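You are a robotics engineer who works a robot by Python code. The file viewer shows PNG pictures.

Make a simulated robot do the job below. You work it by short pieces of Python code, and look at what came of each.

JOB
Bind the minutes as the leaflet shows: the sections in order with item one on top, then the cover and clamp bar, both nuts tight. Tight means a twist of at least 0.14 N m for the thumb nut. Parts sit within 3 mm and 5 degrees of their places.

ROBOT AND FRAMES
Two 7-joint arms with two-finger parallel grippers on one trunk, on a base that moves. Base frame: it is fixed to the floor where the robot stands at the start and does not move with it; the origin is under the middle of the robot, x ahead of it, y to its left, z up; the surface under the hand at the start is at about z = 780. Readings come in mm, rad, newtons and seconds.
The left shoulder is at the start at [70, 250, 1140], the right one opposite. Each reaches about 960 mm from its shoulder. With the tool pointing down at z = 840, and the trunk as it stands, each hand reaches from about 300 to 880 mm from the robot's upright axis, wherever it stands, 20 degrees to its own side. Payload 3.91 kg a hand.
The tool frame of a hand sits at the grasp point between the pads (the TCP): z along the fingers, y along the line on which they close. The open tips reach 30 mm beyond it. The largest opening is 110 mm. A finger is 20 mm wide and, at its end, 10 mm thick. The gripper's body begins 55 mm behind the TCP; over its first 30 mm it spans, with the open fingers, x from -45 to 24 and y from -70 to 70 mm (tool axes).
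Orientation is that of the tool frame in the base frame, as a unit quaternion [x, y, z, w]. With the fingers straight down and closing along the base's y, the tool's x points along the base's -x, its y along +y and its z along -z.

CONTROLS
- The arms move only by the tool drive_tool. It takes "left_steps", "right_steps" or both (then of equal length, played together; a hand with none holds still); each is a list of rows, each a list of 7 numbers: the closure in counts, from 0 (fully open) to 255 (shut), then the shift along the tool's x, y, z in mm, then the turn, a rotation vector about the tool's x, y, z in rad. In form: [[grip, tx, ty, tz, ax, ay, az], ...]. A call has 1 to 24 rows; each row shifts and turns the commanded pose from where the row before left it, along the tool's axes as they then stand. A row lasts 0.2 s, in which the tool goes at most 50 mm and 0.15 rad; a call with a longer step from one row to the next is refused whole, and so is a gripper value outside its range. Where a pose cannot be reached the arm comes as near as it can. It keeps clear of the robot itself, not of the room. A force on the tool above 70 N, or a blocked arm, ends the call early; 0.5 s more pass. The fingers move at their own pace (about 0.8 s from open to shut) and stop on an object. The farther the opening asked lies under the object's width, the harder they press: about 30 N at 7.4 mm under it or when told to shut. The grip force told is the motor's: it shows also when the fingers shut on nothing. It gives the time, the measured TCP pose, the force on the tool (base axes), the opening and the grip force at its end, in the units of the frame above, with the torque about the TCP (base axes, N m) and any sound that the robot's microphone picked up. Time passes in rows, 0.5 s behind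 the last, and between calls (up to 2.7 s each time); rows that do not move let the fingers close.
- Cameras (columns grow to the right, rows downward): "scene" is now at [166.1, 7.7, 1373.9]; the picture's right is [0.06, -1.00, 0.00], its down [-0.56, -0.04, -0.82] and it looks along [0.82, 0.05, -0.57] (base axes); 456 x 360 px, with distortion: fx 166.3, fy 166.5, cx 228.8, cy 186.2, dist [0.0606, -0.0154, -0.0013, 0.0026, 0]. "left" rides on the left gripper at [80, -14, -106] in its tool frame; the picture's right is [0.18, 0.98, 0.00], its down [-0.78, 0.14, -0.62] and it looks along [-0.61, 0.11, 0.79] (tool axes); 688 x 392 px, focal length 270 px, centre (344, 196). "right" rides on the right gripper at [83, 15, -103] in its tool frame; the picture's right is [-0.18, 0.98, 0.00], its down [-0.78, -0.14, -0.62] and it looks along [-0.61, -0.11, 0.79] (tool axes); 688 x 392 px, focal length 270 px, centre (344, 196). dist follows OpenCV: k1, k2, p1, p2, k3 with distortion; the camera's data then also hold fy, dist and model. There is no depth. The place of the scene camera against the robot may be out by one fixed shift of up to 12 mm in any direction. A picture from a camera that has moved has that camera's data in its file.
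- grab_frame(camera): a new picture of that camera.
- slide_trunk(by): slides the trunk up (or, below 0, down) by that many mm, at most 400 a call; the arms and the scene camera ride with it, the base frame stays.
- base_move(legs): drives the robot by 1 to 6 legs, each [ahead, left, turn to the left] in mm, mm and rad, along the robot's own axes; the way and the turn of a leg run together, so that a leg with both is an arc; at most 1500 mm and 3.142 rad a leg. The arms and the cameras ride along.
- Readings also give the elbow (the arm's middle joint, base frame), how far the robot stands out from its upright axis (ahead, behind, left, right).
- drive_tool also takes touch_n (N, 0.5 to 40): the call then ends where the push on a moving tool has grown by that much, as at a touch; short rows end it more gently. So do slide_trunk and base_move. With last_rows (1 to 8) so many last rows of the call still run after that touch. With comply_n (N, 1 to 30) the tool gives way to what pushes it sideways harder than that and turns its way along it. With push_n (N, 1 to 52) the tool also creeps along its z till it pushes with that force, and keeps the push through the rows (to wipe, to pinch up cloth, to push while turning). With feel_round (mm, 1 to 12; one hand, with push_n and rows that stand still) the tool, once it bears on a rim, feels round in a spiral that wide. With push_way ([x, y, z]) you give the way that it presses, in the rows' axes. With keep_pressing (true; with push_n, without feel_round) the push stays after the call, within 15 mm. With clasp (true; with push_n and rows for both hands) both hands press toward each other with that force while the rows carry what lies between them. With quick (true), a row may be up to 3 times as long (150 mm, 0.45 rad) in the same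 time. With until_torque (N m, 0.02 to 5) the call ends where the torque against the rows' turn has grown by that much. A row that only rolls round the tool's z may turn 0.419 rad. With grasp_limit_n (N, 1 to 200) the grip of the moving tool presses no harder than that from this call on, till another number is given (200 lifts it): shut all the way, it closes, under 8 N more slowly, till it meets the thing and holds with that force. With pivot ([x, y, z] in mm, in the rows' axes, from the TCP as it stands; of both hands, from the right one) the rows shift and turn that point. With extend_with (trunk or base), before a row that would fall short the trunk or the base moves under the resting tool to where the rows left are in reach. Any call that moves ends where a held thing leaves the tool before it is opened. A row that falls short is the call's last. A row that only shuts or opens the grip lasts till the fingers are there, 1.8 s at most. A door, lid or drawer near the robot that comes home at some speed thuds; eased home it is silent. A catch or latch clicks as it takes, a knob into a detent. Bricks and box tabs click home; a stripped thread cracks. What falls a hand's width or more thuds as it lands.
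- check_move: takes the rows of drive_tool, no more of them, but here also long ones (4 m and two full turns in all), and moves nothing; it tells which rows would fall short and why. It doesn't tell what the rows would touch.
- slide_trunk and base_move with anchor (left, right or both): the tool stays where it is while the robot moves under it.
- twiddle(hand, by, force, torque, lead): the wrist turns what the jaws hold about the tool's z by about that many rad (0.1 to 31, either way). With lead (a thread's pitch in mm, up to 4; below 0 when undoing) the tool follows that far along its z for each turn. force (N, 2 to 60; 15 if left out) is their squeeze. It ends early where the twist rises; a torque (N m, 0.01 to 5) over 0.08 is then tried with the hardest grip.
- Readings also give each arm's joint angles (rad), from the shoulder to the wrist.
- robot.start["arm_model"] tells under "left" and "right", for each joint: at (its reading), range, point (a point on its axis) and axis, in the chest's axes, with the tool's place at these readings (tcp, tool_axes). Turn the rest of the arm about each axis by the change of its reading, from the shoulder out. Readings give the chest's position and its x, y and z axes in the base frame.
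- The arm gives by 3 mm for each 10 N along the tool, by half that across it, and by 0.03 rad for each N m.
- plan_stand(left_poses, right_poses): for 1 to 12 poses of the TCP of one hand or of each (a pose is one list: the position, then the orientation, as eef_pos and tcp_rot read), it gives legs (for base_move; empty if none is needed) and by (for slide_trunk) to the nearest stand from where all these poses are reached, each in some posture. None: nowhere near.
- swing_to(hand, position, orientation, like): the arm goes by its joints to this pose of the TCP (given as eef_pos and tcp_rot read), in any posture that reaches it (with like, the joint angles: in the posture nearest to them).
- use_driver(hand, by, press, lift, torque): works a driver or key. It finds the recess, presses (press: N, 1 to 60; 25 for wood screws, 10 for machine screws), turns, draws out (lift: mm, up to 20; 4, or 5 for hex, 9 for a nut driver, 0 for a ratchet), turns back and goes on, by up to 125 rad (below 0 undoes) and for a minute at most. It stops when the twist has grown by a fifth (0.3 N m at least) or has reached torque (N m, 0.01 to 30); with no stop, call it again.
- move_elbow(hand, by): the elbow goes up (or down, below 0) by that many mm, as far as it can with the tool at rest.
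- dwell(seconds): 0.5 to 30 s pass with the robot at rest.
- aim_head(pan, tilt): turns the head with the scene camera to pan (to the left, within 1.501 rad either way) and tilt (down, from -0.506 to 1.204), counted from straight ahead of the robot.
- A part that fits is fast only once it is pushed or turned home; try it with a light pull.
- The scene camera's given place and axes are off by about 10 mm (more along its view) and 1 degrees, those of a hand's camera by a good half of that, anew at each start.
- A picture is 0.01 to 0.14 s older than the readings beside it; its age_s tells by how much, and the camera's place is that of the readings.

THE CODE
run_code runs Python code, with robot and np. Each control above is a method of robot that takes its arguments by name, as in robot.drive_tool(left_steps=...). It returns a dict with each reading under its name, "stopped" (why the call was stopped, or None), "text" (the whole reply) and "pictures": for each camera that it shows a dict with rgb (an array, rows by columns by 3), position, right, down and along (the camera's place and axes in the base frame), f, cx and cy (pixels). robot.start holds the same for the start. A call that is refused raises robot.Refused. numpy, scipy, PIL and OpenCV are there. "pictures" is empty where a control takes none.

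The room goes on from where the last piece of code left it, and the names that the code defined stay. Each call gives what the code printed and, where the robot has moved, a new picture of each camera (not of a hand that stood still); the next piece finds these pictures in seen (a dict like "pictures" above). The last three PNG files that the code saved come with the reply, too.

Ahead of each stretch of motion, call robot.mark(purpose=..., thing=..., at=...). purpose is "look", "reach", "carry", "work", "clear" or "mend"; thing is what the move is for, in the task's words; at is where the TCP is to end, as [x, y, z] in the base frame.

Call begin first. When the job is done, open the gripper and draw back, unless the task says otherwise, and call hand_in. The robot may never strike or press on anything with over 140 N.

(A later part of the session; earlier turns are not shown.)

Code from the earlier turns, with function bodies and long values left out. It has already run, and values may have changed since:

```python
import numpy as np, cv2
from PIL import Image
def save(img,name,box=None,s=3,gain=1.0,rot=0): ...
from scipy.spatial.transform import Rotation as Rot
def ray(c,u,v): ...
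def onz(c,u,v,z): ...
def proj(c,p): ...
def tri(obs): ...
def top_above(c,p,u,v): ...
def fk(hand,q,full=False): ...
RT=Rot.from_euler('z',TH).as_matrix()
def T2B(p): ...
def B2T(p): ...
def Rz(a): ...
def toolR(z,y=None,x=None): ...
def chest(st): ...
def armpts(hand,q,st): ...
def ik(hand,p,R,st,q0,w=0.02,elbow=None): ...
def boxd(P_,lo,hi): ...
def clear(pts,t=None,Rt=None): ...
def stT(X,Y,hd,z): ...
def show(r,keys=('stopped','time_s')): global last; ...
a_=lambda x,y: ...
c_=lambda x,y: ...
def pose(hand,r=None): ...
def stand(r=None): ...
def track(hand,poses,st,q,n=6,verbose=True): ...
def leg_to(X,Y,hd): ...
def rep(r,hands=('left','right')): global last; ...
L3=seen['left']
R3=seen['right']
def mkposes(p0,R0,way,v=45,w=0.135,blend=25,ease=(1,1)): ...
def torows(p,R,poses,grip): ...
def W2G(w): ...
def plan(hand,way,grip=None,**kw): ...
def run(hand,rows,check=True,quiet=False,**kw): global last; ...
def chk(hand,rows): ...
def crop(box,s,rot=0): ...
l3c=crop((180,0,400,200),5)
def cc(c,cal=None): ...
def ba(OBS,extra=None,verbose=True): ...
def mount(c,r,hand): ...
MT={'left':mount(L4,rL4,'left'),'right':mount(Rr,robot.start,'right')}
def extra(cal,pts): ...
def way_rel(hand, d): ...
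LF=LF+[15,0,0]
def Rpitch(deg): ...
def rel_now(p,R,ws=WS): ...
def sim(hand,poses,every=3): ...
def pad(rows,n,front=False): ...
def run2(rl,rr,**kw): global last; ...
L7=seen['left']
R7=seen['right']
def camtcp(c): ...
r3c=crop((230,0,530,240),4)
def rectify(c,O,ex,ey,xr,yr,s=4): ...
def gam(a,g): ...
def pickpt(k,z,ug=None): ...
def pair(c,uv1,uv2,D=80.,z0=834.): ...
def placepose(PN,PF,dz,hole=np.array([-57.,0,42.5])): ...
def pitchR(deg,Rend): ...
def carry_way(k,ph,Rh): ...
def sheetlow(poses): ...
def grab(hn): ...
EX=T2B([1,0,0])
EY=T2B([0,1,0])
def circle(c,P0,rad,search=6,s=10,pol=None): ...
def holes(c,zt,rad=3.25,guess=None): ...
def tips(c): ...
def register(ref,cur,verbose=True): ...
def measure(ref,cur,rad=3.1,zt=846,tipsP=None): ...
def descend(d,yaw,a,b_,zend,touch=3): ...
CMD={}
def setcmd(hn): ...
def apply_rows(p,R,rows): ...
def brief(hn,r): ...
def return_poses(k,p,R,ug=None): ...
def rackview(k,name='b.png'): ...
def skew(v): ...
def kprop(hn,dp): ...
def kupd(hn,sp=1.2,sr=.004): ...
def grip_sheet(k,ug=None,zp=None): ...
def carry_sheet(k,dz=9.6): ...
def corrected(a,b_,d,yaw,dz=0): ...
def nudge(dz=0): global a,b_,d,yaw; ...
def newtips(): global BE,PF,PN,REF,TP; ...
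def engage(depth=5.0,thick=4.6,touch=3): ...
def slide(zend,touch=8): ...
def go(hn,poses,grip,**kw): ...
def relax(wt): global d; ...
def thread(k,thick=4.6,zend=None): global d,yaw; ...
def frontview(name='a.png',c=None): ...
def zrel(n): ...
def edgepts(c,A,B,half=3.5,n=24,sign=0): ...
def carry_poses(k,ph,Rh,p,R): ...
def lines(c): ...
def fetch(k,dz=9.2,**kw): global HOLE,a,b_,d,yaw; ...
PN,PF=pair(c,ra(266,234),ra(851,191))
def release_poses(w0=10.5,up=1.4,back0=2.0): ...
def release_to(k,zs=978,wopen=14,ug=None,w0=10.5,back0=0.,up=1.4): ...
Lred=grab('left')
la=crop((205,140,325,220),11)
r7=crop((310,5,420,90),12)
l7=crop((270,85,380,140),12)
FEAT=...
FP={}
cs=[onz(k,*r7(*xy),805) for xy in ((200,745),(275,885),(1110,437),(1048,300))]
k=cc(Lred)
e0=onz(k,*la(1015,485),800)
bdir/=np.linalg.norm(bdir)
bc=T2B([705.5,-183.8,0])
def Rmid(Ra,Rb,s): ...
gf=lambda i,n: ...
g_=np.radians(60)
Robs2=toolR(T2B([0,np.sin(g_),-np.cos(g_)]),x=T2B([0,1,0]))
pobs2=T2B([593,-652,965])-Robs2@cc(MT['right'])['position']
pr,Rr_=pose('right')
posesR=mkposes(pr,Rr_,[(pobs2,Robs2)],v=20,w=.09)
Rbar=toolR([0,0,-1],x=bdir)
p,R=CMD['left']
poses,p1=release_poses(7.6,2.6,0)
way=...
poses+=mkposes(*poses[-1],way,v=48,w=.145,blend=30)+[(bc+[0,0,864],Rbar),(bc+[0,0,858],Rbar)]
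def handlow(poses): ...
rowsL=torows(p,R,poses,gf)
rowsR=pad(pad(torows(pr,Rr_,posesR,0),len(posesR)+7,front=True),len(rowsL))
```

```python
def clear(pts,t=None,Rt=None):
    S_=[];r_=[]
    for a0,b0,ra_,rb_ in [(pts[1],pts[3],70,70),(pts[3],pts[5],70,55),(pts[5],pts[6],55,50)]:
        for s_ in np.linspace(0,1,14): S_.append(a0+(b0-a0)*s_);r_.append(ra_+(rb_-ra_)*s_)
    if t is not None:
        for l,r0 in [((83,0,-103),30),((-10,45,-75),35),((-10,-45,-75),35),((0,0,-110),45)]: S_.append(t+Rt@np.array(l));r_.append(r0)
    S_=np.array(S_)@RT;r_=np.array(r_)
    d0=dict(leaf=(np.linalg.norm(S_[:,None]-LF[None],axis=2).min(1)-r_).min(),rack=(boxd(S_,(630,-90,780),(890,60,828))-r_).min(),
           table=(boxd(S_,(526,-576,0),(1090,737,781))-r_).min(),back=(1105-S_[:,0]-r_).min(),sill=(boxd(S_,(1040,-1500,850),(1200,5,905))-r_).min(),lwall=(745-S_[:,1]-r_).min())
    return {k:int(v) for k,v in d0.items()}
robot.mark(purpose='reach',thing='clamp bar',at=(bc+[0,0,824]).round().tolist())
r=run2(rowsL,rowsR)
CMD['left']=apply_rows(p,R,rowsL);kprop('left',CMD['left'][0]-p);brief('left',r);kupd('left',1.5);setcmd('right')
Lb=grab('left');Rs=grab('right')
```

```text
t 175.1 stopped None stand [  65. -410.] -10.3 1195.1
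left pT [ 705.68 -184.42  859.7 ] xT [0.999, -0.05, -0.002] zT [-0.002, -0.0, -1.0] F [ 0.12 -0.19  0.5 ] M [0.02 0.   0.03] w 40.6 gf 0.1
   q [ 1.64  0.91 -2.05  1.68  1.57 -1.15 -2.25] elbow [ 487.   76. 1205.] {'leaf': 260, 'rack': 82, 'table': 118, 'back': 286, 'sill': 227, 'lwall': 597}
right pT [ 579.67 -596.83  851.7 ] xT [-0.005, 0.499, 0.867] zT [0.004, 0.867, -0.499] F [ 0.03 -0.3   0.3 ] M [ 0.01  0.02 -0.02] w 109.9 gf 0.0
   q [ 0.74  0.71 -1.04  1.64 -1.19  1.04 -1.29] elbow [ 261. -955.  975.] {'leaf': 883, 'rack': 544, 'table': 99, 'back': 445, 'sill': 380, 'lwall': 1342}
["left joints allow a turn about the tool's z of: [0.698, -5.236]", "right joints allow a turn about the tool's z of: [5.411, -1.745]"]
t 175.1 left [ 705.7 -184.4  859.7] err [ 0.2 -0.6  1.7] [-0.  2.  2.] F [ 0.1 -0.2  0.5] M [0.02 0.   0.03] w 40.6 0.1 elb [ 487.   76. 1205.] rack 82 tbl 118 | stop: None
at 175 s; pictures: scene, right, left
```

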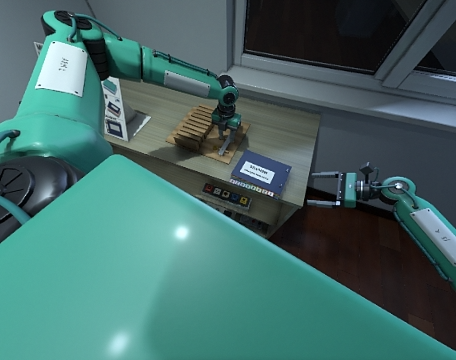

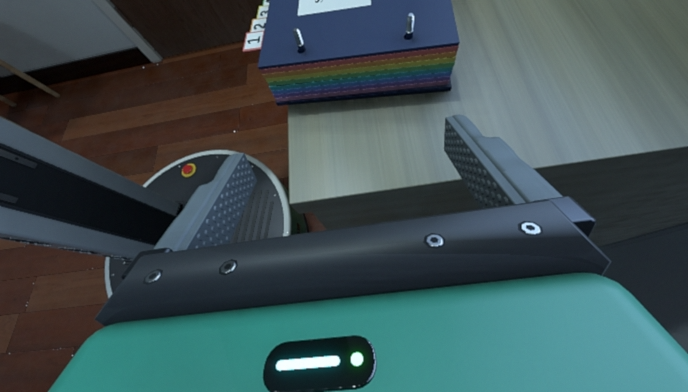

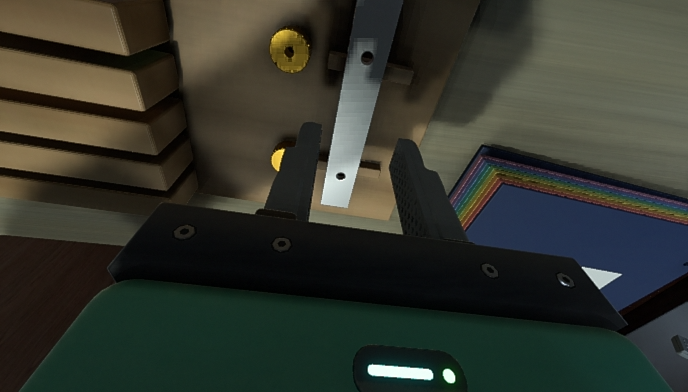

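```python
o=[circle(Lb,[*T2B(g)[:2],802],2.9,search=4) for g in ([665.5,-181.5,0],[745,-185.5,0])]
h1,h2=pair(Lb,o[0][0],o[1][0],z0=802);print(B2T(h1),B2T(h2),[x[1] for x in o]);pc,Rc=camtcp(Lb);print('tcp cam',B2T(pc),'holes in tool',Rc.T@(h1-pc),Rc.T@(h2-pc))
Image.fromarray(np.hstack([x[2] for x in o])).save('a.png')
im=gam(rectify(cc(Lb),np.array([*bc[:2],h1[2]]),bdir,-np.cross([0,0,1],bdir),(-80,70),(-65,30),8),1.6).copy()
cv2.line(im,(640,0),(640,760),(255,0,0),1);cv2.line(im,(0,520),(1200,520),(255,0,0),1);Image.fromarray(im).save('b.png')
save(Rs['rgb'],'c.png',(235,0,475,115),6,1.4)
```

```text
[ 665.58 -181.01  801.83] [ 745.47 -185.32  801.83] [0.7568517413563173, 0.6582574667686119]
tcp cam [ 706.7  -185.38  860.16] holes in tool [-41.17  -2.28  58.42] [38.83 -2.04 58.25]
at 175 s; pictures: a.png, b.png, c.png
```

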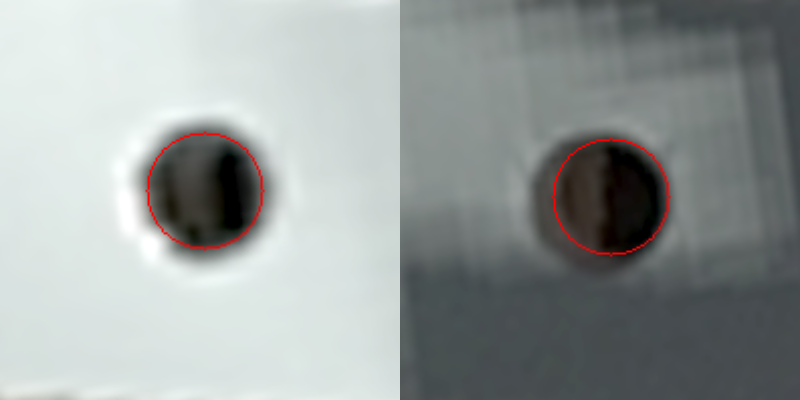

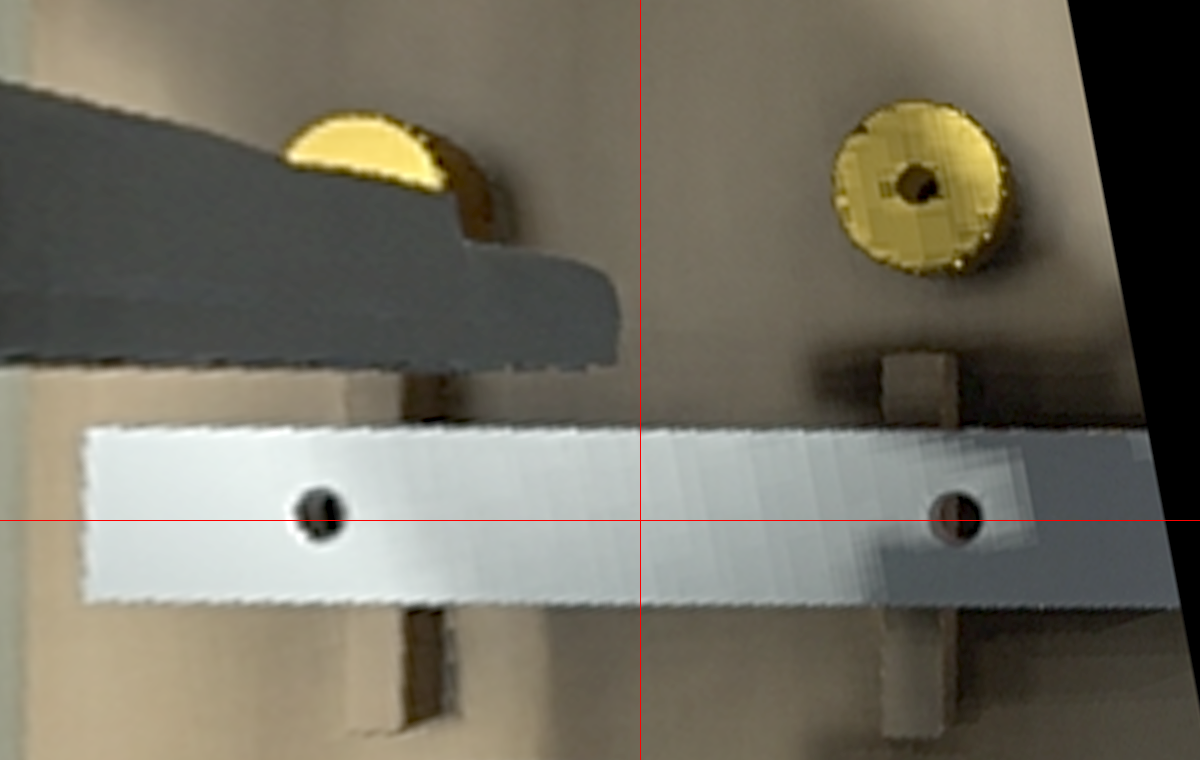

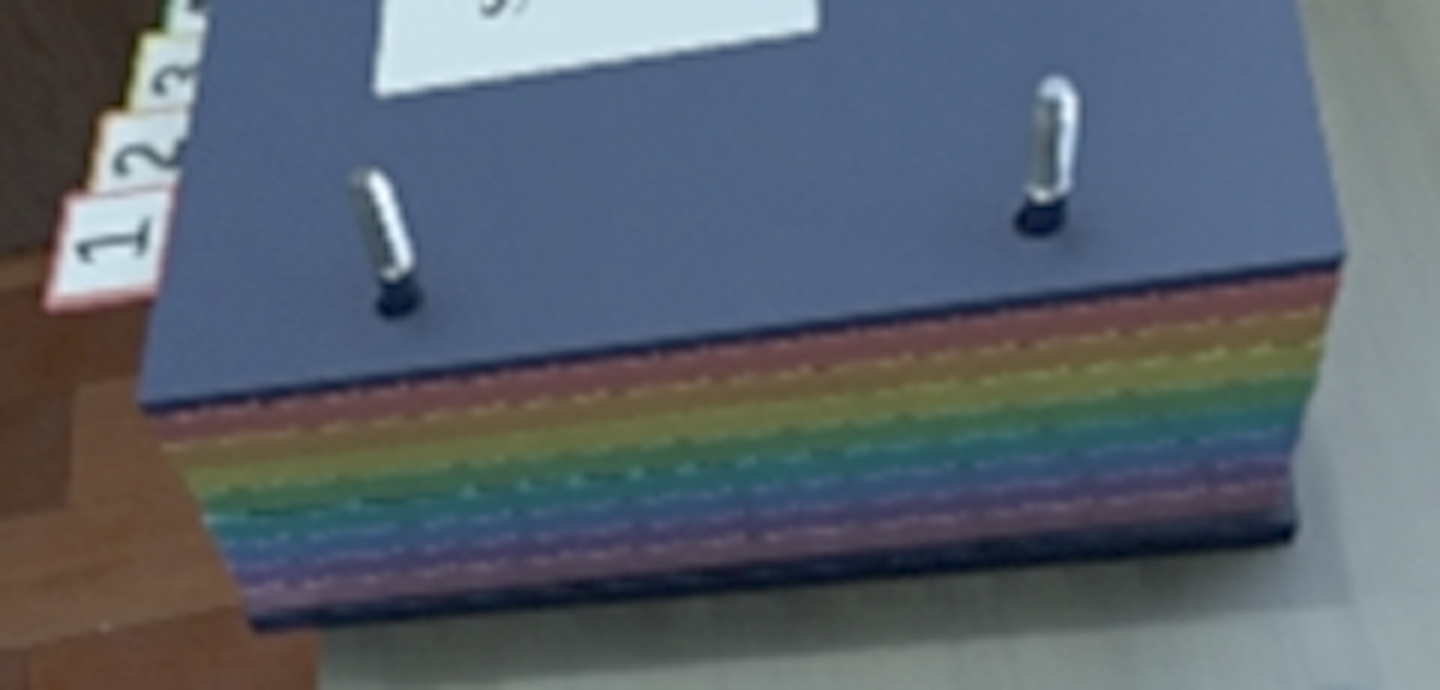

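```python
p,R=CMD['left'];pg=p+R@np.array([-1.0,-2.4,0]);pg[2]=824
poses=mkposes(p,R,[(np.array([*pg[:2],845]),R),(pg,R)],v=16,blend=6);n=len(poses);poses+=[poses[-1]]
rowsL=torows(p,R,poses,lambda i,_:W2G(36) if i<n else 255)
g_=np.radians(68);Robs3=toolR(T2B([0,np.sin(g_),-np.cos(g_)]),x=T2B([0,1,0]))
pobs3=T2B([593,-655,962])-Robs3@cc(MT['right'])['position']
pr,Rr_=pose('right');rowsR=torows(pr,Rr_,mkposes(pr,Rr_,[(pobs3,Robs3)],v=8,w=.06),0)
print(len(rowsL),len(rowsR))
r=run2(rowsL,pad(rowsR,len(rowsL)))
CMD['left']=apply_rows(p,R,rowsL);kprop('left',CMD['left'][0]-p);brief('left',r);kupd('left');setcmd('right')
Lb2=grab('left');Rs=grab('right')
save(Rs['rgb'],'a.png',(235,20,475,150),6,1.4)
save(Lb2['rgb'],'b.png',(280,0,440,240),5,1.6)
```

```text
5 4
t 176.7 stopped None stand [  65. -410.] -10.3 1195.1
left pT [ 706.42 -180.63  826.6 ] xT [0.999, -0.05, -0.0] zT [-0.0, 0.002, -1.0] F [ 0.46 -0.56 -0.2 ] M [ 0.   -0.01 -0.02] w 20.8 gf 30.5
   q [ 1.58  0.9  -2.05  1.64  1.53 -1.09 -2.25] elbow [ 489.   71. 1189.] {'leaf': 253, 'rack': 51, 'table': 85, 'back': 285, 'sill': 221, 'lwall': 601}
right pT [ 579.27 -585.62  854.9 ] xT [0.001, 0.377, 0.926] zT [-0.001, 0.926, -0.377] F [-0.5  -0.05 -0.6 ] M [ 0.02  0.01 -0.02] w 109.9 gf 0.0
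   q [ 0.69  0.68 -0.99  1.6  -1.08  1.05 -1.38] elbow [ 253. -944.  954.] {'leaf': 888, 'rack': 535, 'table': 89, 'back': 445, 'sill': 380, 'lwall': 1342}
["left joints allow a turn about the tool's z of: [0.698, -5.236]", "right joints allow a turn about the tool's z of: [5.411, -1.745]"]
t 176.7 left [ 706.4 -180.6  826.6] err [1.8 0.8 2.6] [ 2. -0.  2.] F [ 0.5 -0.6 -0.2] M [ 0.   -0.01 -0.02] w 20.8 30.5 elb [ 489.   71. 1189.] rack 51 tbl 85 | stop: None
at 177 s; pictures: scene, right, left, a.png, b.png
```

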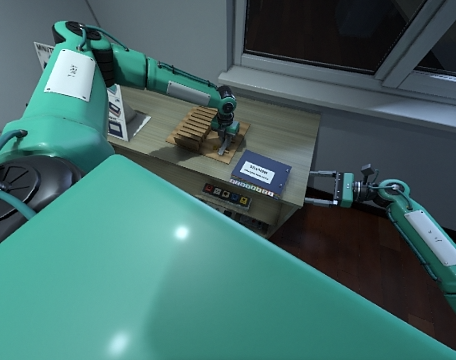

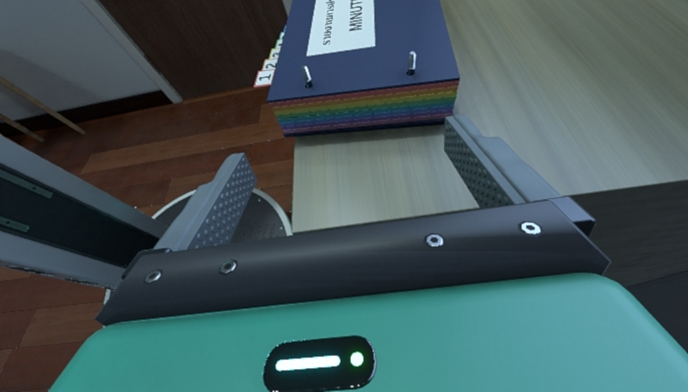

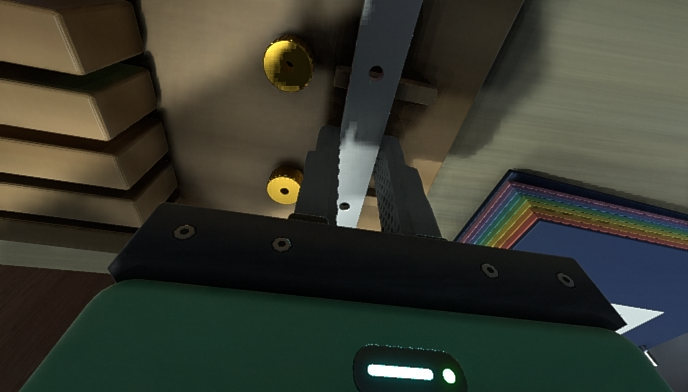

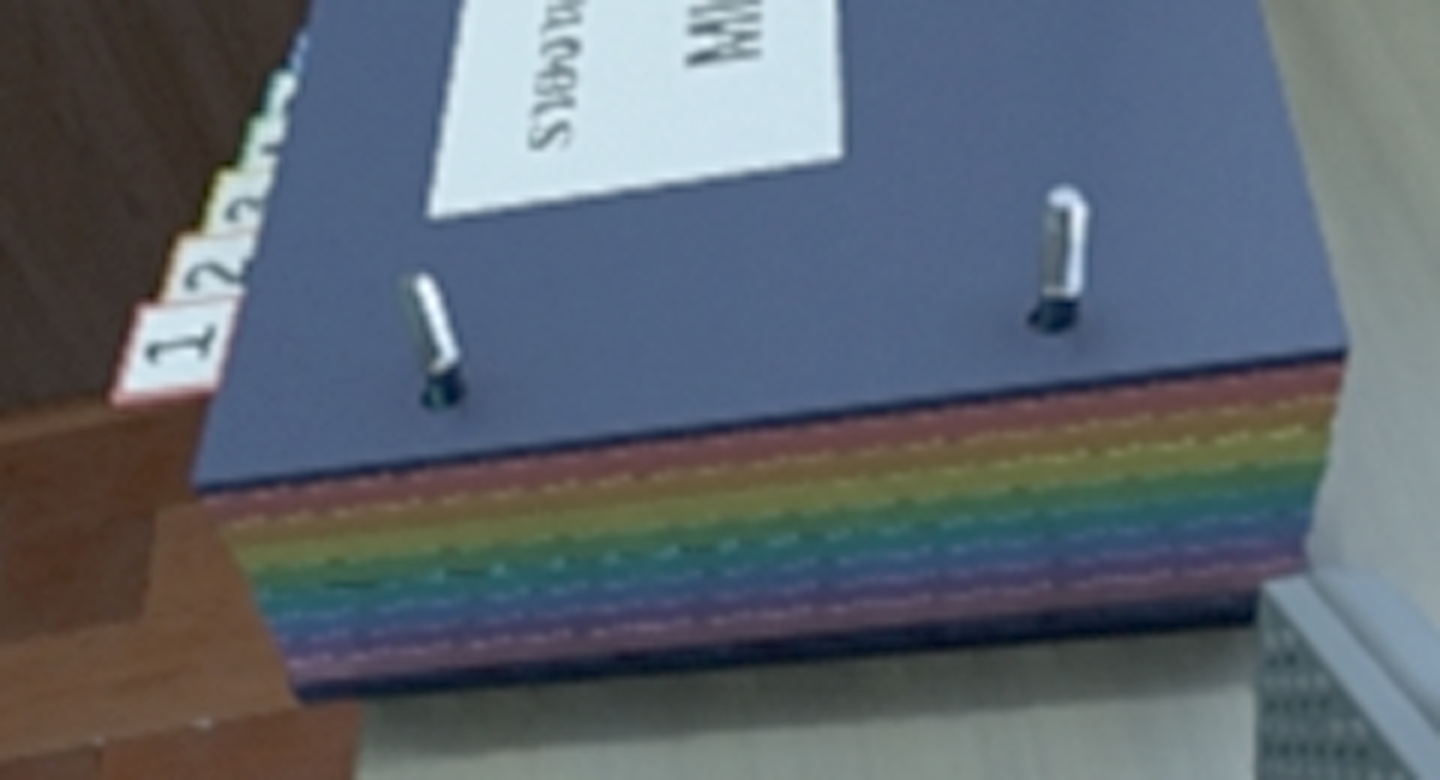

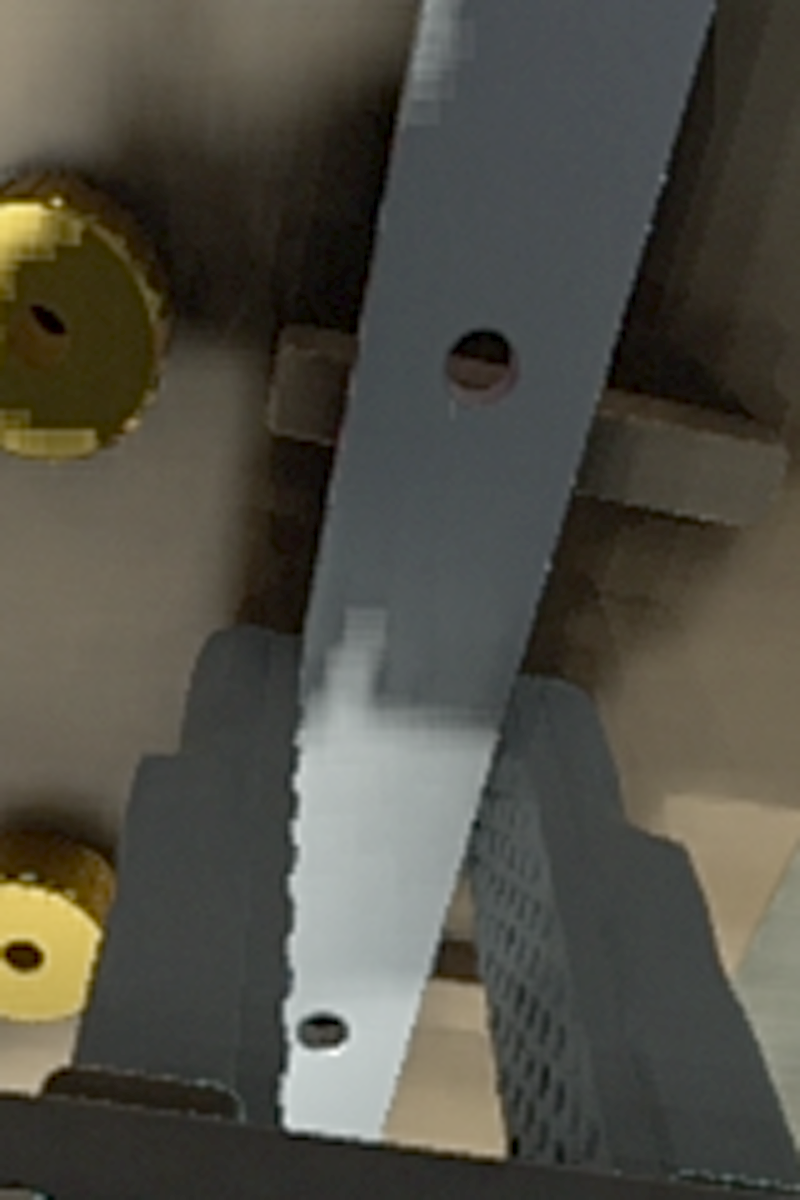

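```python
lb2=crop((280,0,440,240),5);rs=crop((235,20,475,150),6)
pc,Rc=camtcp(Lb2);h1,h2=pair(Lb2,lb2(323,1032),lb2(482,367),z0=802);H1,H2=Rc.T@(h1-pc),Rc.T@(h2-pc);print('holes in tool',H1,H2,B2T(pc))
SN,SF=pair(Rs,rs(414,281),rs(1066,194));print('tips side view',B2T(SN),B2T(SF),'top view',B2T(PN),B2T(PF))
print('cover corners',[B2T(x) for x in pair(Rs,rs(194,483),rs(1347,343),D=148,z0=824)],'cover holes',[B2T(x) for x in pair(Rs,rs(441,394),rs(1054,318),z0=824)])
dxp=(PF-PN)/80;Rb2=toolR([0,0,-1],x=dxp)
ph=(PN+PF)/2-Rb2@np.array([(H1[0]+H2[0])/2,0,0]);ph[2]=841+5.5+(H1[2]+H2[2])/2+4;print('hover',B2T(ph))
p,R=CMD['left']
poses=mkposes(p,R,[(np.array([*p[:2],ph[2]+18]),R),(ph+[0,0,24],Rb2),(ph+[0,0,12],Rb2)],v=42,blend=24)+[(ph+[0,0,5],Rb2),(ph,Rb2)]
print([B2T(a_).round().tolist() for a_,_ in poses]);chk('left',torows(p,R,poses,255));sim('left',poses,4)
```

```text
holes in tool [-40.28   0.6   25.1 ] [39.72 -0.01 25.18] [ 705.34 -179.3   825.3 ]
tips side view [ 553.91 -465.83  839.31] [ 633.34 -475.34  839.31] top view [ 553.91 -467.46  838.47] [ 633.29 -477.44  838.47]
cover corners [array([ 517.7 , -473.02,  821.98]), array([ 664.82, -489.08,  821.98])] cover holes [array([ 552.84, -467.34,  823.78]), array([ 632.32, -476.45,  823.78])]
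hover [ 593.88 -472.48  875.64]
[[705.0, -181.0, 844.0], [704.0, -183.0, 883.0], [692.0, -215.0, 894.0], [678.0, -252.0, 895.0], [664.0, -288.0, 896.0], [650.0, -325.0, 897.0], [636.0, -362.0, 897.0], [622.0, -398.0, 898.0], [608.0, -435.0, 899.0], [598.0, -462.0, 898.0], [594.0, -472.0, 888.0], [594.0, -472.0, 881.0], [594.0, -472.0, 876.0]]
13 rows: every row is in reach
   3 [ 678. -252.  895.] e0 [ 1.67  0.83 -2.01  1.79  1.57 -1.2  -2.09] [ 511.   51. 1218.]
   7 [ 622. -398.  898.] e0 [ 1.65  0.53 -1.96  1.82  1.56 -1.21 -1.79] [ 563.  -56. 1218.]
   11 [ 594. -472.  881.] e0 [ 1.61  0.35 -1.95  1.76  1.54 -1.21 -1.68] [ 579. -127. 1203.]
   12 [ 594. -472.  876.] e0 [ 1.6   0.35 -1.95  1.75  1.53 -1.2  -1.68] [ 579. -128. 1200.]
  worst {'leaf': 255, 'rack': 66, 'table': 102, 'back': 287, 'sill': 225, 'lwall': 591}
at 177 s; pictures: scene
```

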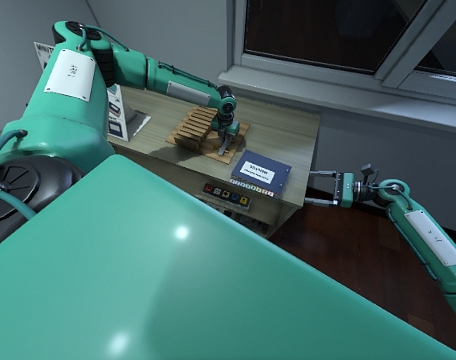

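```python
robot.mark(purpose='carry',thing='clamp bar',at=(ph-[0,0,20]).round().tolist())
r=go('left',poses,255)
Lb3=grab('left');Rs2=grab('right')
save(Rs2['rgb'],'a.png',(235,0,475,150),6,1.4)
save(Lb3['rgb'],'b.png',(290,0,450,240),5,1.6)
```

```text
t 179.6 left [ 593.7 -474.8  876.5] err [-0.2 -2.3  0.9] [ 2. -2. -3.] F [ 0.1 -0.3 -0.3] M [ 0.01  0.   -0.04] w 20.8 30.6 elb [ 575. -129. 1207.] rack 304 tbl 135 | stop: None
at 180 s; pictures: scene, left, a.png, b.png
```

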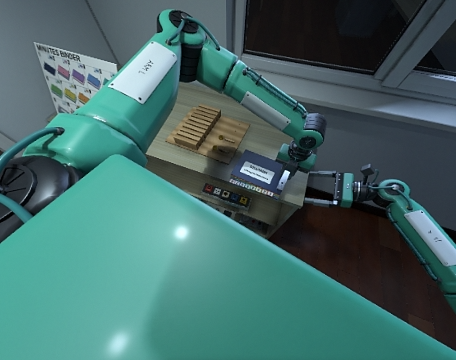

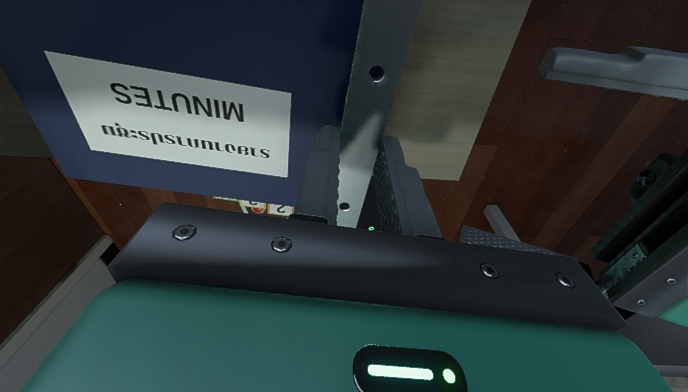

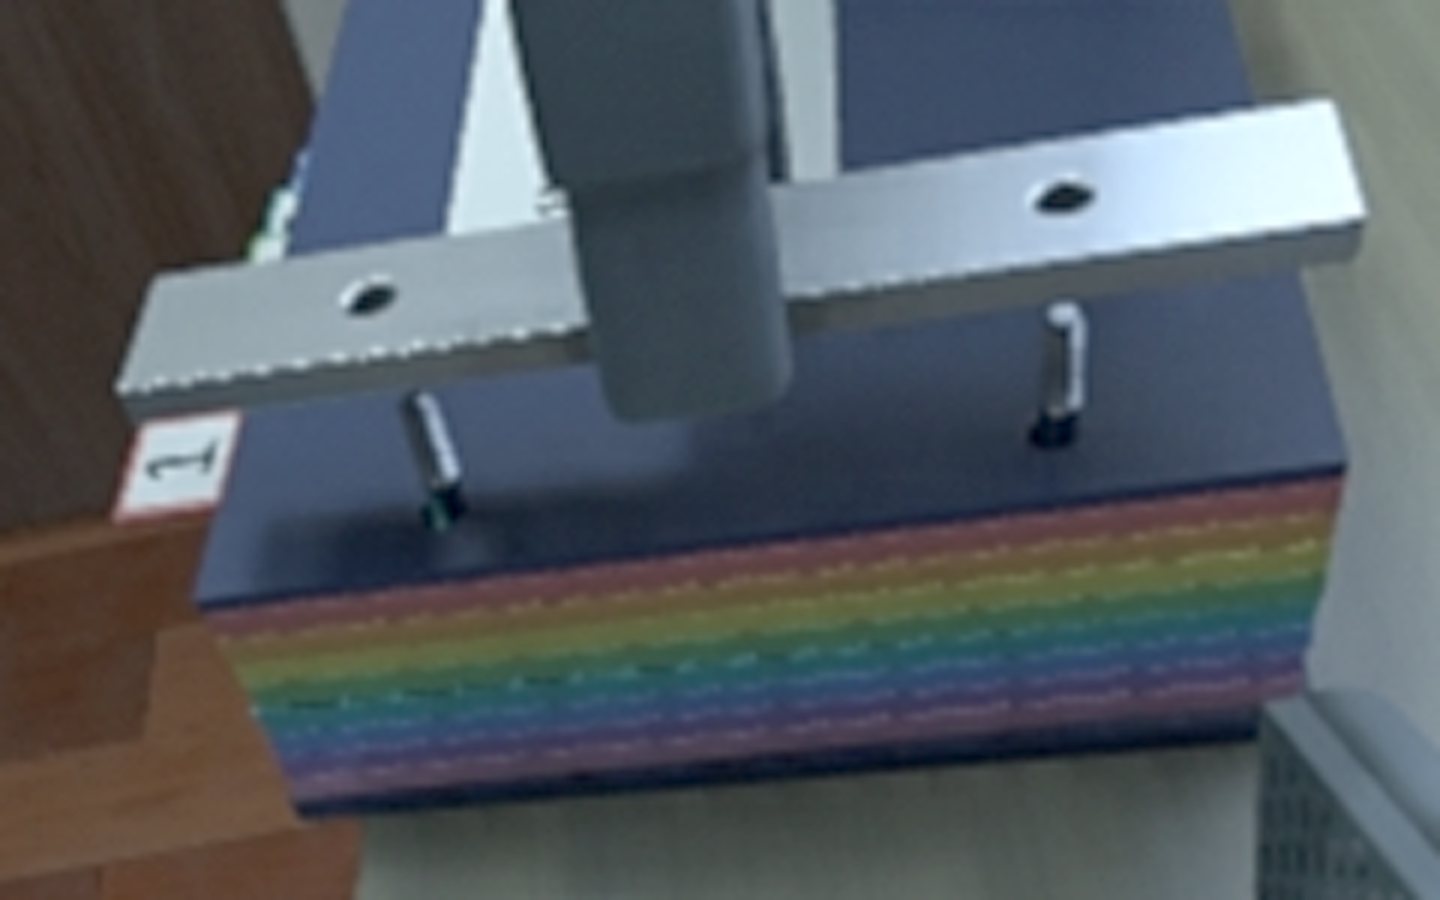

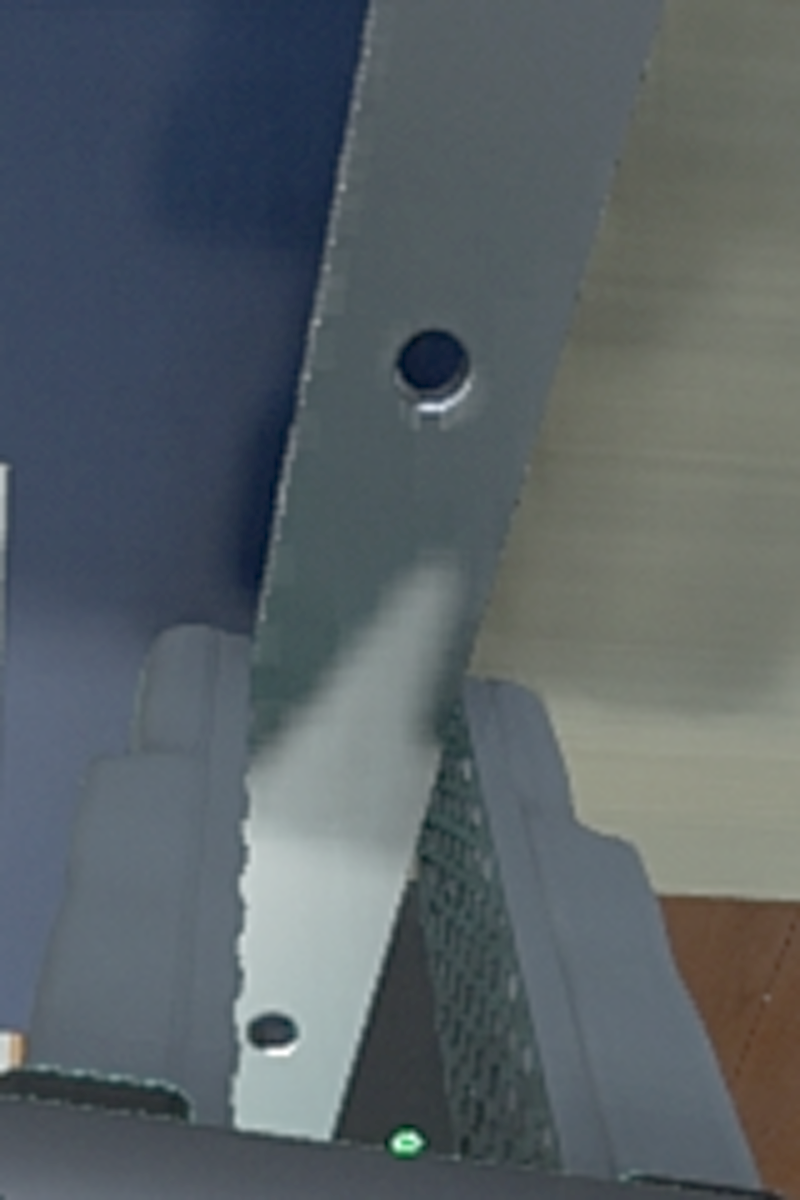

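```python
rs2=crop((235,0,475,150),6)
ta_,tb_=pair(Rs2,rs2(416,397),rs2(1066,311));ha,hb=pair(Rs2,rs2(368,296),rs2(1064,195),z0=850)
print('tips',B2T(ta_),B2T(tb_));print('holes',B2T(ha),B2T(hb));print('shift',B2T(ta_-ha),B2T(tb_-hb))
# label corners relative to the tips, from the clear side picture
zc=823.2
lab=[onz(cc(Rs),*rs(429,218),zc),onz(cc(Rs),*rs(844,156),zc)]
ex=(SF-SN)/80;ey=np.cross([0,0,1],ex)
LAB=[np.array([(q-SN)@ex,(q-SN)@ey]) for q in lab];print('label',LAB,np.linalg.norm(lab[0]-lab[1]))
def corner(c,u,v,w=4):
    g=cv2.cvtColor(c['rgb'],cv2.COLOR_RGB2GRAY).astype(np.float32)
    return cv2.cornerSubPix(g,np.array([[[u,v]]],np.float32),(w,w),(-1,-1),(3,40,.001))[0,0]
cs=[corner(Lb3,*uv) for uv in ((288,177),(291,93),(44,51),(91,150))];print(cs)
pc,Rc=camtcp(Lb3)
for z in (823,825,827):
    Q=[onz(cc(Lb3),*uv,z) for uv in cs];e1=(Q[1]-Q[0]+Q[2]-Q[3]);e1/=np.linalg.norm(e1);e2=(Q[2]-Q[1]+Q[3]-Q[0]);e2/=np.linalg.norm(e2);exl=np.cross(e2,[0,0,1]);
    mid=(Q[0]+Q[1])/2;m_=(LAB[0]+LAB[1])/2;n0=mid-exl*m_[0]-e2*m_[1]
    print(z,'size',np.linalg.norm(Q[1]-Q[0]).round(1),np.linalg.norm(Q[2]-Q[3]).round(1),np.linalg.norm(Q[2]-Q[1]).round(1),'posts in tool',(Rc.T@(n0-pc))[:2],(Rc.T@(n0+80*exl-pc))[:2])
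print('holes in tool',H1,H2)
```

```text
tips [ 553.15 -466.05  839.09] [ 632.57 -475.67  839.09]
holes [ 551.87 -468.09  853.96] [ 631.31 -477.6   853.96]
shift [  1.28   2.04 -14.87] [  1.26   1.93 -14.87]
label [array([-7.53, 38.91]), array([53.3 , 39.81])] 60.83414073996831
[array([286.89, 176.84], dtype=float32), array([290.71,  92.57], dtype=float32), array([43.27, 49.96], dtype=float32), array([ 90.6 , 149.52], dtype=float32)]
823 size 59.7 60.0 129.1 posts in tool [-38.77  -0.46] [41.22 -1.84]
825 size 59.0 59.2 127.5 posts in tool [-37.66  -0.2 ] [42.33 -1.57]
827 size 58.2 58.5 125.8 posts in tool [-36.55   0.06] [43.43 -1.31]
holes in tool [-40.28   0.6   25.1 ] [39.72 -0.01 25.18]
at 180 s; pictures: none, as the robot has not moved
```

```python
def imshift(c0,c1,box):
    A=cv2.cvtColor(c0['rgb'][box[1]:box[3],box[0]:box[2]],cv2.COLOR_RGB2LAB).astype(np.float32);B=cv2.cvtColor(c1['rgb'][box[1]:box[3],box[0]:box[2]],cv2.COLOR_RGB2LAB).astype(np.float32)
    f_=lambda X:cv2.GaussianBlur(X[...,0]+X[...,1]+X[...,2],(0,0),.8)-cv2.GaussianBlur(X[...,0]+X[...,1]+X[...,2],(0,0),4)
    w=np.eye(2,3,dtype=np.float32);cc_,w=cv2.findTransformECC(f_(A),f_(B),w,cv2.MOTION_TRANSLATION,(3,100,1e-5),None,1)
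    return w[:,2],cc_
robot.mark(purpose='work',thing='clamp bar',at=(ph-[0,0,20]).round().tolist())
p,R=CMD['left']
r=go('left',mkposes(p,R,[(p+T2B([1.0,1.0,-7.3]),R)],v=4),255)
Rs3=grab('right');Lb4=grab('left')
print(imshift(Rs2,Rs3,(262,98,330,140)),imshift(Rs2,Rs3,(400,76,462,112)))
save(Rs3['rgb'],'a.png',(235,0,475,150),6,1.4)
save(Lb4['rgb'],'b.png',(350,45,405,100),12,1.8)
```

```text
t 180.3 left [ 594.6 -470.5  868.9] err [-0.2  1.2  0.5] [ 2. -2. -3.] F [-0.1 -0.3 -0.3] M [ 0.02 -0.01 -0.03] w 20.8 29.9 elb [ 573. -128. 1201.] rack 298 tbl 127 | stop: None
(array([-0.41, -0.07], dtype=float32), 0.9896349573780135) (array([-0.25, -0.23], dtype=float32), 0.9764162768767003)
at 180 s; pictures: scene, left, a.png, b.png
```

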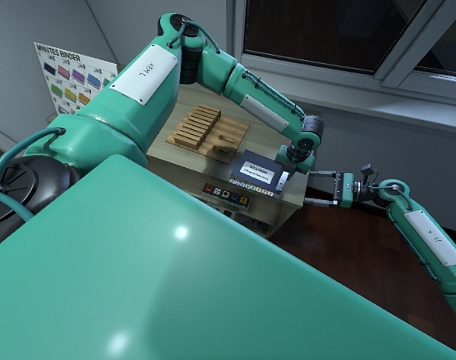

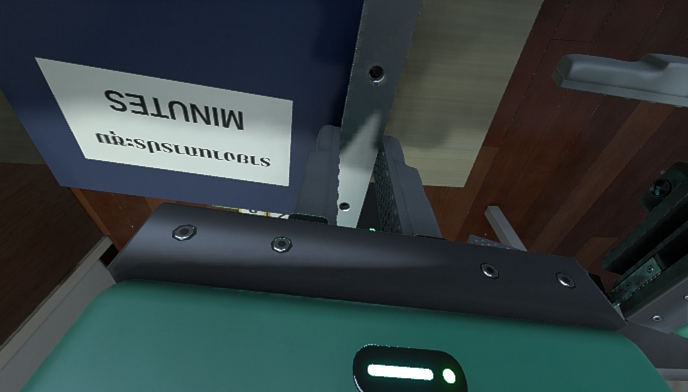

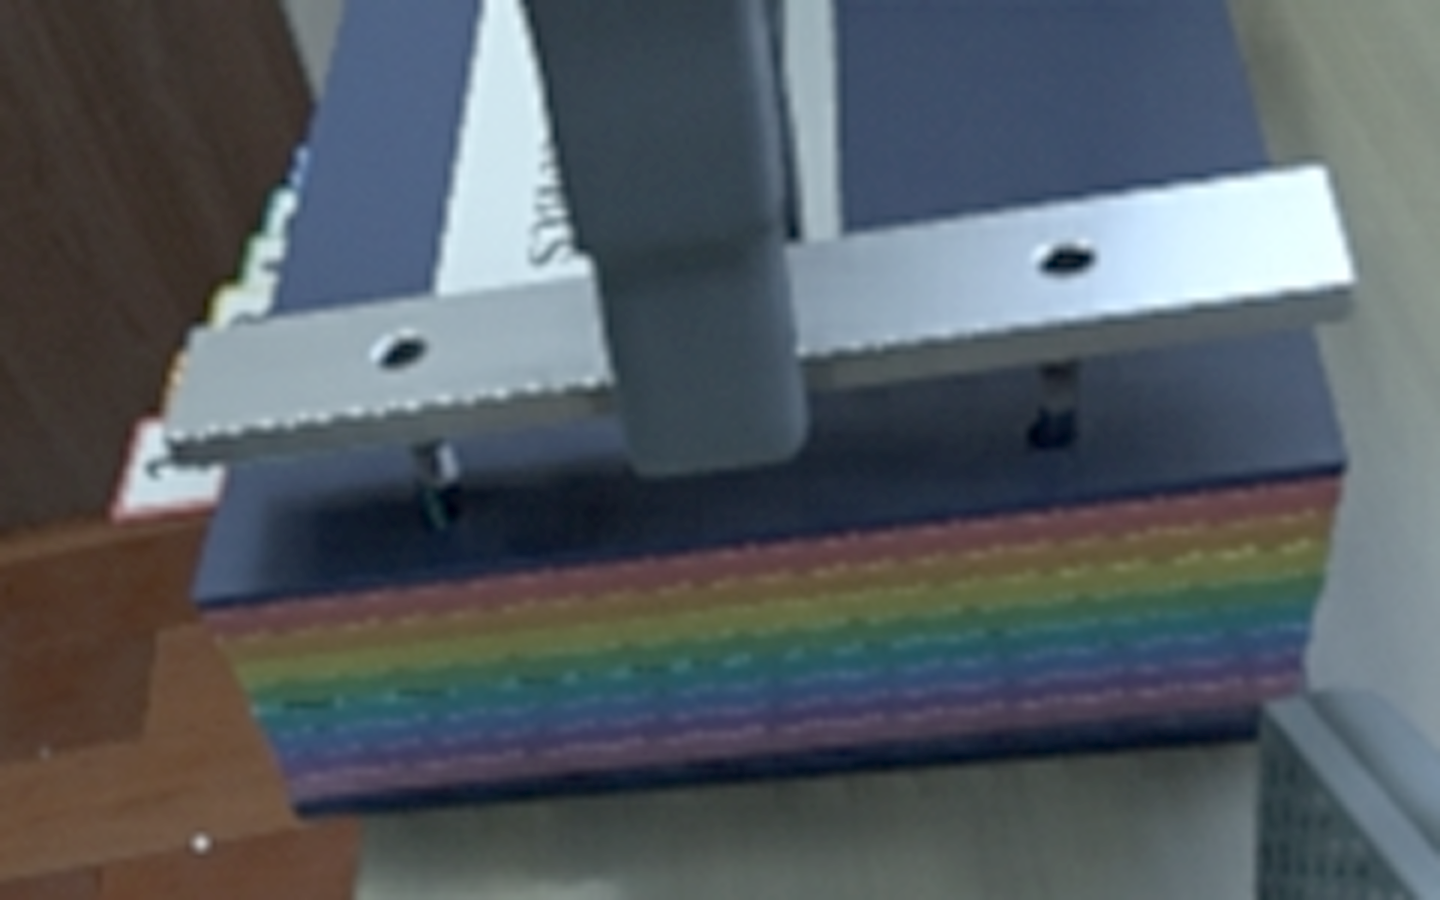

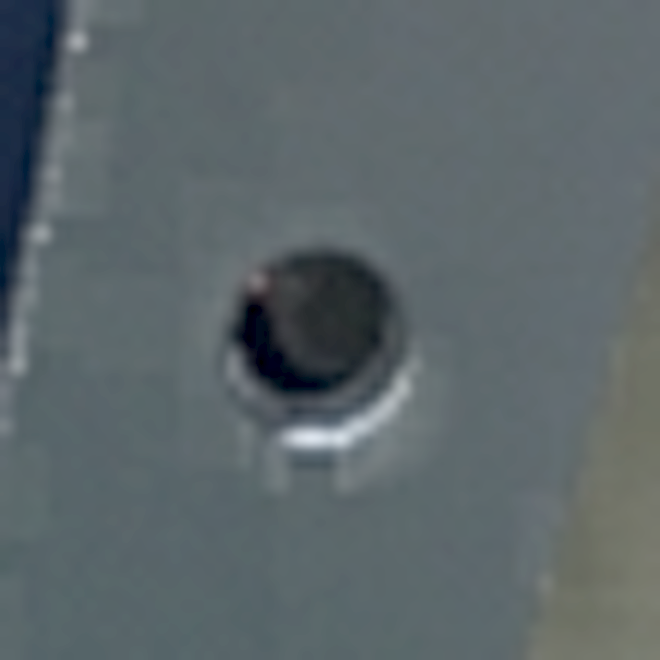

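```python
ta_,tb_=pair(Rs3,np.array(rs2(416,397))+[-.4,-.1],np.array(rs2(1066,311))+[-.25,-.2]);ha,hb=pair(Rs3,rs2(398,350),rs2(1064,257),z0=846)
print('shift',B2T(ta_-ha),B2T(tb_-hb))
def label_posts(c,guess,size=60.6):
    cs=[corner(c,*uv) for uv in guess];pc,Rc=camtcp(c);k=cc(c)
    Q=[onz(k,*uv,822) for uv in cs];s=size/((np.linalg.norm(Q[1]-Q[0])+np.linalg.norm(Q[2]-Q[3]))/2);Q=[k['position']+(q-k['position'])*s for q in Q]
    e2=(Q[2]-Q[1]+Q[3]-Q[0]);e2/=np.linalg.norm(e2);exl=np.cross(e2,[0,0,1]);mid=(Q[0]+Q[1])/2;m_=(LAB[0]+LAB[1])/2;n0=mid-exl*m_[0]-e2*m_[1]
    return Rc.T@(n0-pc),Rc.T@(n0+80*exl-pc)
print(label_posts(Lb3,((288,177),(291,93),(44,51),(91,150))));print(label_posts(Lb4,((289,186),(293,100),(35,57),(86,158))));print(H1,H2)
```

```text
shift [ 0.17 -0.69 -5.9 ] [ 0.15 -0.84 -5.9 ]
(array([-39.84,  -0.72,  56.35]), array([40.15, -2.09, 56.65]))
(array([-41.12,   1.54,  48.14]), array([38.87,  0.3 , 48.35]))
[-40.28   0.6   25.1 ] [39.72 -0.01 25.18]
at 180 s; pictures: none, as the robot has not moved
```

```python
p,R=CMD['left'];p1=p+T2B([-.2,-.4,-.8])
poses=[(p1,R)]+[(np.array([*p1[:2],z]),R) for z in np.linspace(p1[2],855.8,6)[1:]]
r=go('left',poses,255,touch_n=3.5)
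Rs4=grab('right');save(Rs4['rgb'],'a.png',(235,0,475,150),6,1.4)
```

```text
t 182.5 left [ 593.7 -472.8  854.7] err [-0.8 -0.8 -1.1] [-0. -2. -5.] F [-0.3 -2.8 -0.6] M [-0.1   0.01 -0.08] w 20.8 30.4 elb [ 575. -129. 1193.] rack 289 tbl 113 | stop: None
at 183 s; pictures: scene, left, a.png
```

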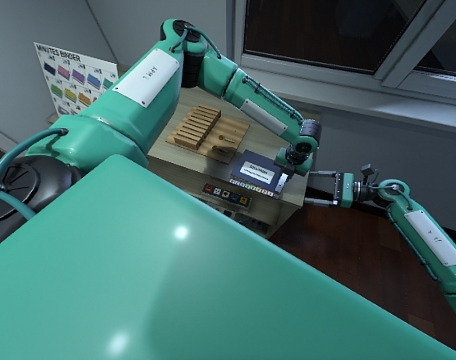

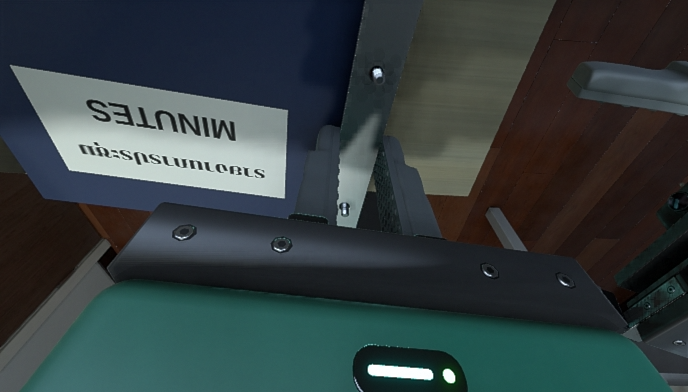

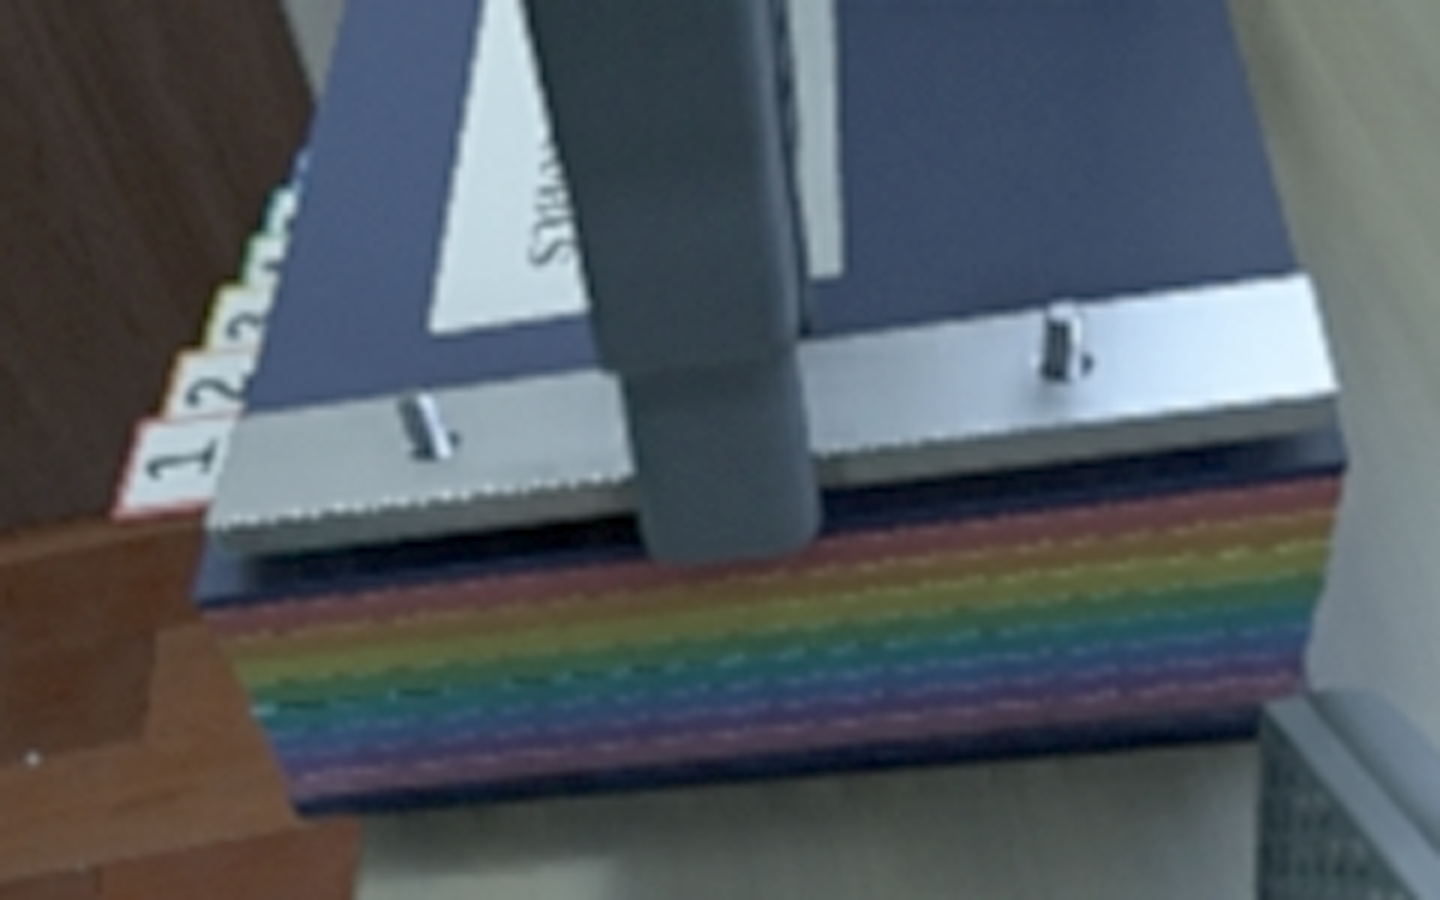

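```python
Lb5=grab('left')
POSTMID=(pose('left')[0]+camtcp(Lb5)[0])/2;print('post mid in left frame',B2T(POSTMID))
n1=onz(cc(Lb2),*lb2(24,956),799);n2=onz(cc(Lb),*proj(cc(Lb),np.array([*bc[:2],801.8])+bdir*34.6+np.cross([0,0,1],bdir)*41.9),801);print(B2T(n1),B2T(n2))
Rn=toolR([0,0,-1],x=EY)
N1=T2B([670.5,-141,0]);N2=T2B([741.8,-143.2,0])
p,R=CMD['left']
poses=[(p+[0,0,1.5],R),(p+[0,0,14],R)]+mkposes(p+[0,0,14],R,[(p+[0,0,42],R),(N1+T2B([0,-8,890]),Rn),(N1+[0,0,864],Rn)],v=42,w=.14,blend=24,ease=(0,1))+[(N1+[0,0,856],Rn),(N1+[0,0,851],Rn)]
print([B2T(a_).round().tolist() for a_,_ in poses]);chk('left',torows(p,R,poses,W2G(36)))
robot.mark(purpose='reach',thing='first thumb nut',at=(N1+[0,0,821]).round().tolist())
r=go('left',poses,W2G(36),sp=1.6)
Ln=grab('left');Rs5=grab('right')
save(Rs5['rgb'],'a.png',(235,0,475,150),6,1.4)
im=gam(rectify(cc(Ln),np.array([*N1[:2],798]),EX,-EY,(-30,95),(-30,30),10),1.6).copy()
pc,Rc=camtcp(Ln);print(B2T(pc));cv2.drawMarker(im,(300,300),(255,0,0),cv2.MARKER_CROSS,30,1);Image.fromarray(im).save('b.png')
```

```text
post mid in left frame [ 593.79 -472.4   854.96]
[ 671.17 -140.44  799.  ] [ 742.02 -143.6   801.  ]
[[594.0, -472.0, 857.0], [594.0, -472.0, 870.0], [598.0, -458.0, 897.0], [604.0, -431.0, 897.0], [610.0, -405.0, 896.0], [616.0, -378.0, 895.0], [623.0, -352.0, 895.0], [629.0, -326.0, 894.0], [635.0, -299.0, 894.0], [641.0, -273.0, 893.0], [648.0, -246.0, 892.0], [654.0, -220.0, 892.0], [660.0, -194.0, 891.0], [666.0, -167.0, 890.0], [670.0, -147.0, 880.0], [670.0, -141.0, 864.0], [670.0, -141.0, 856.0], [670.0, -141.0, 851.0]]
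18 rows: every row is in reach
t 187.2 left [ 668.8 -141.6  852.2] err [-1.7 -0.6  1.2] [-4.  1. -0.] F [-0.1  0.5 -0.4] M [-0.01 -0.01 -0.02] w 35.9 0.1 elb [ 449.  117. 1202.] rack 81 tbl 111 | stop: None
[ 669.72 -140.11  851.  ]
at 187 s; pictures: scene, left, a.png, b.png
```

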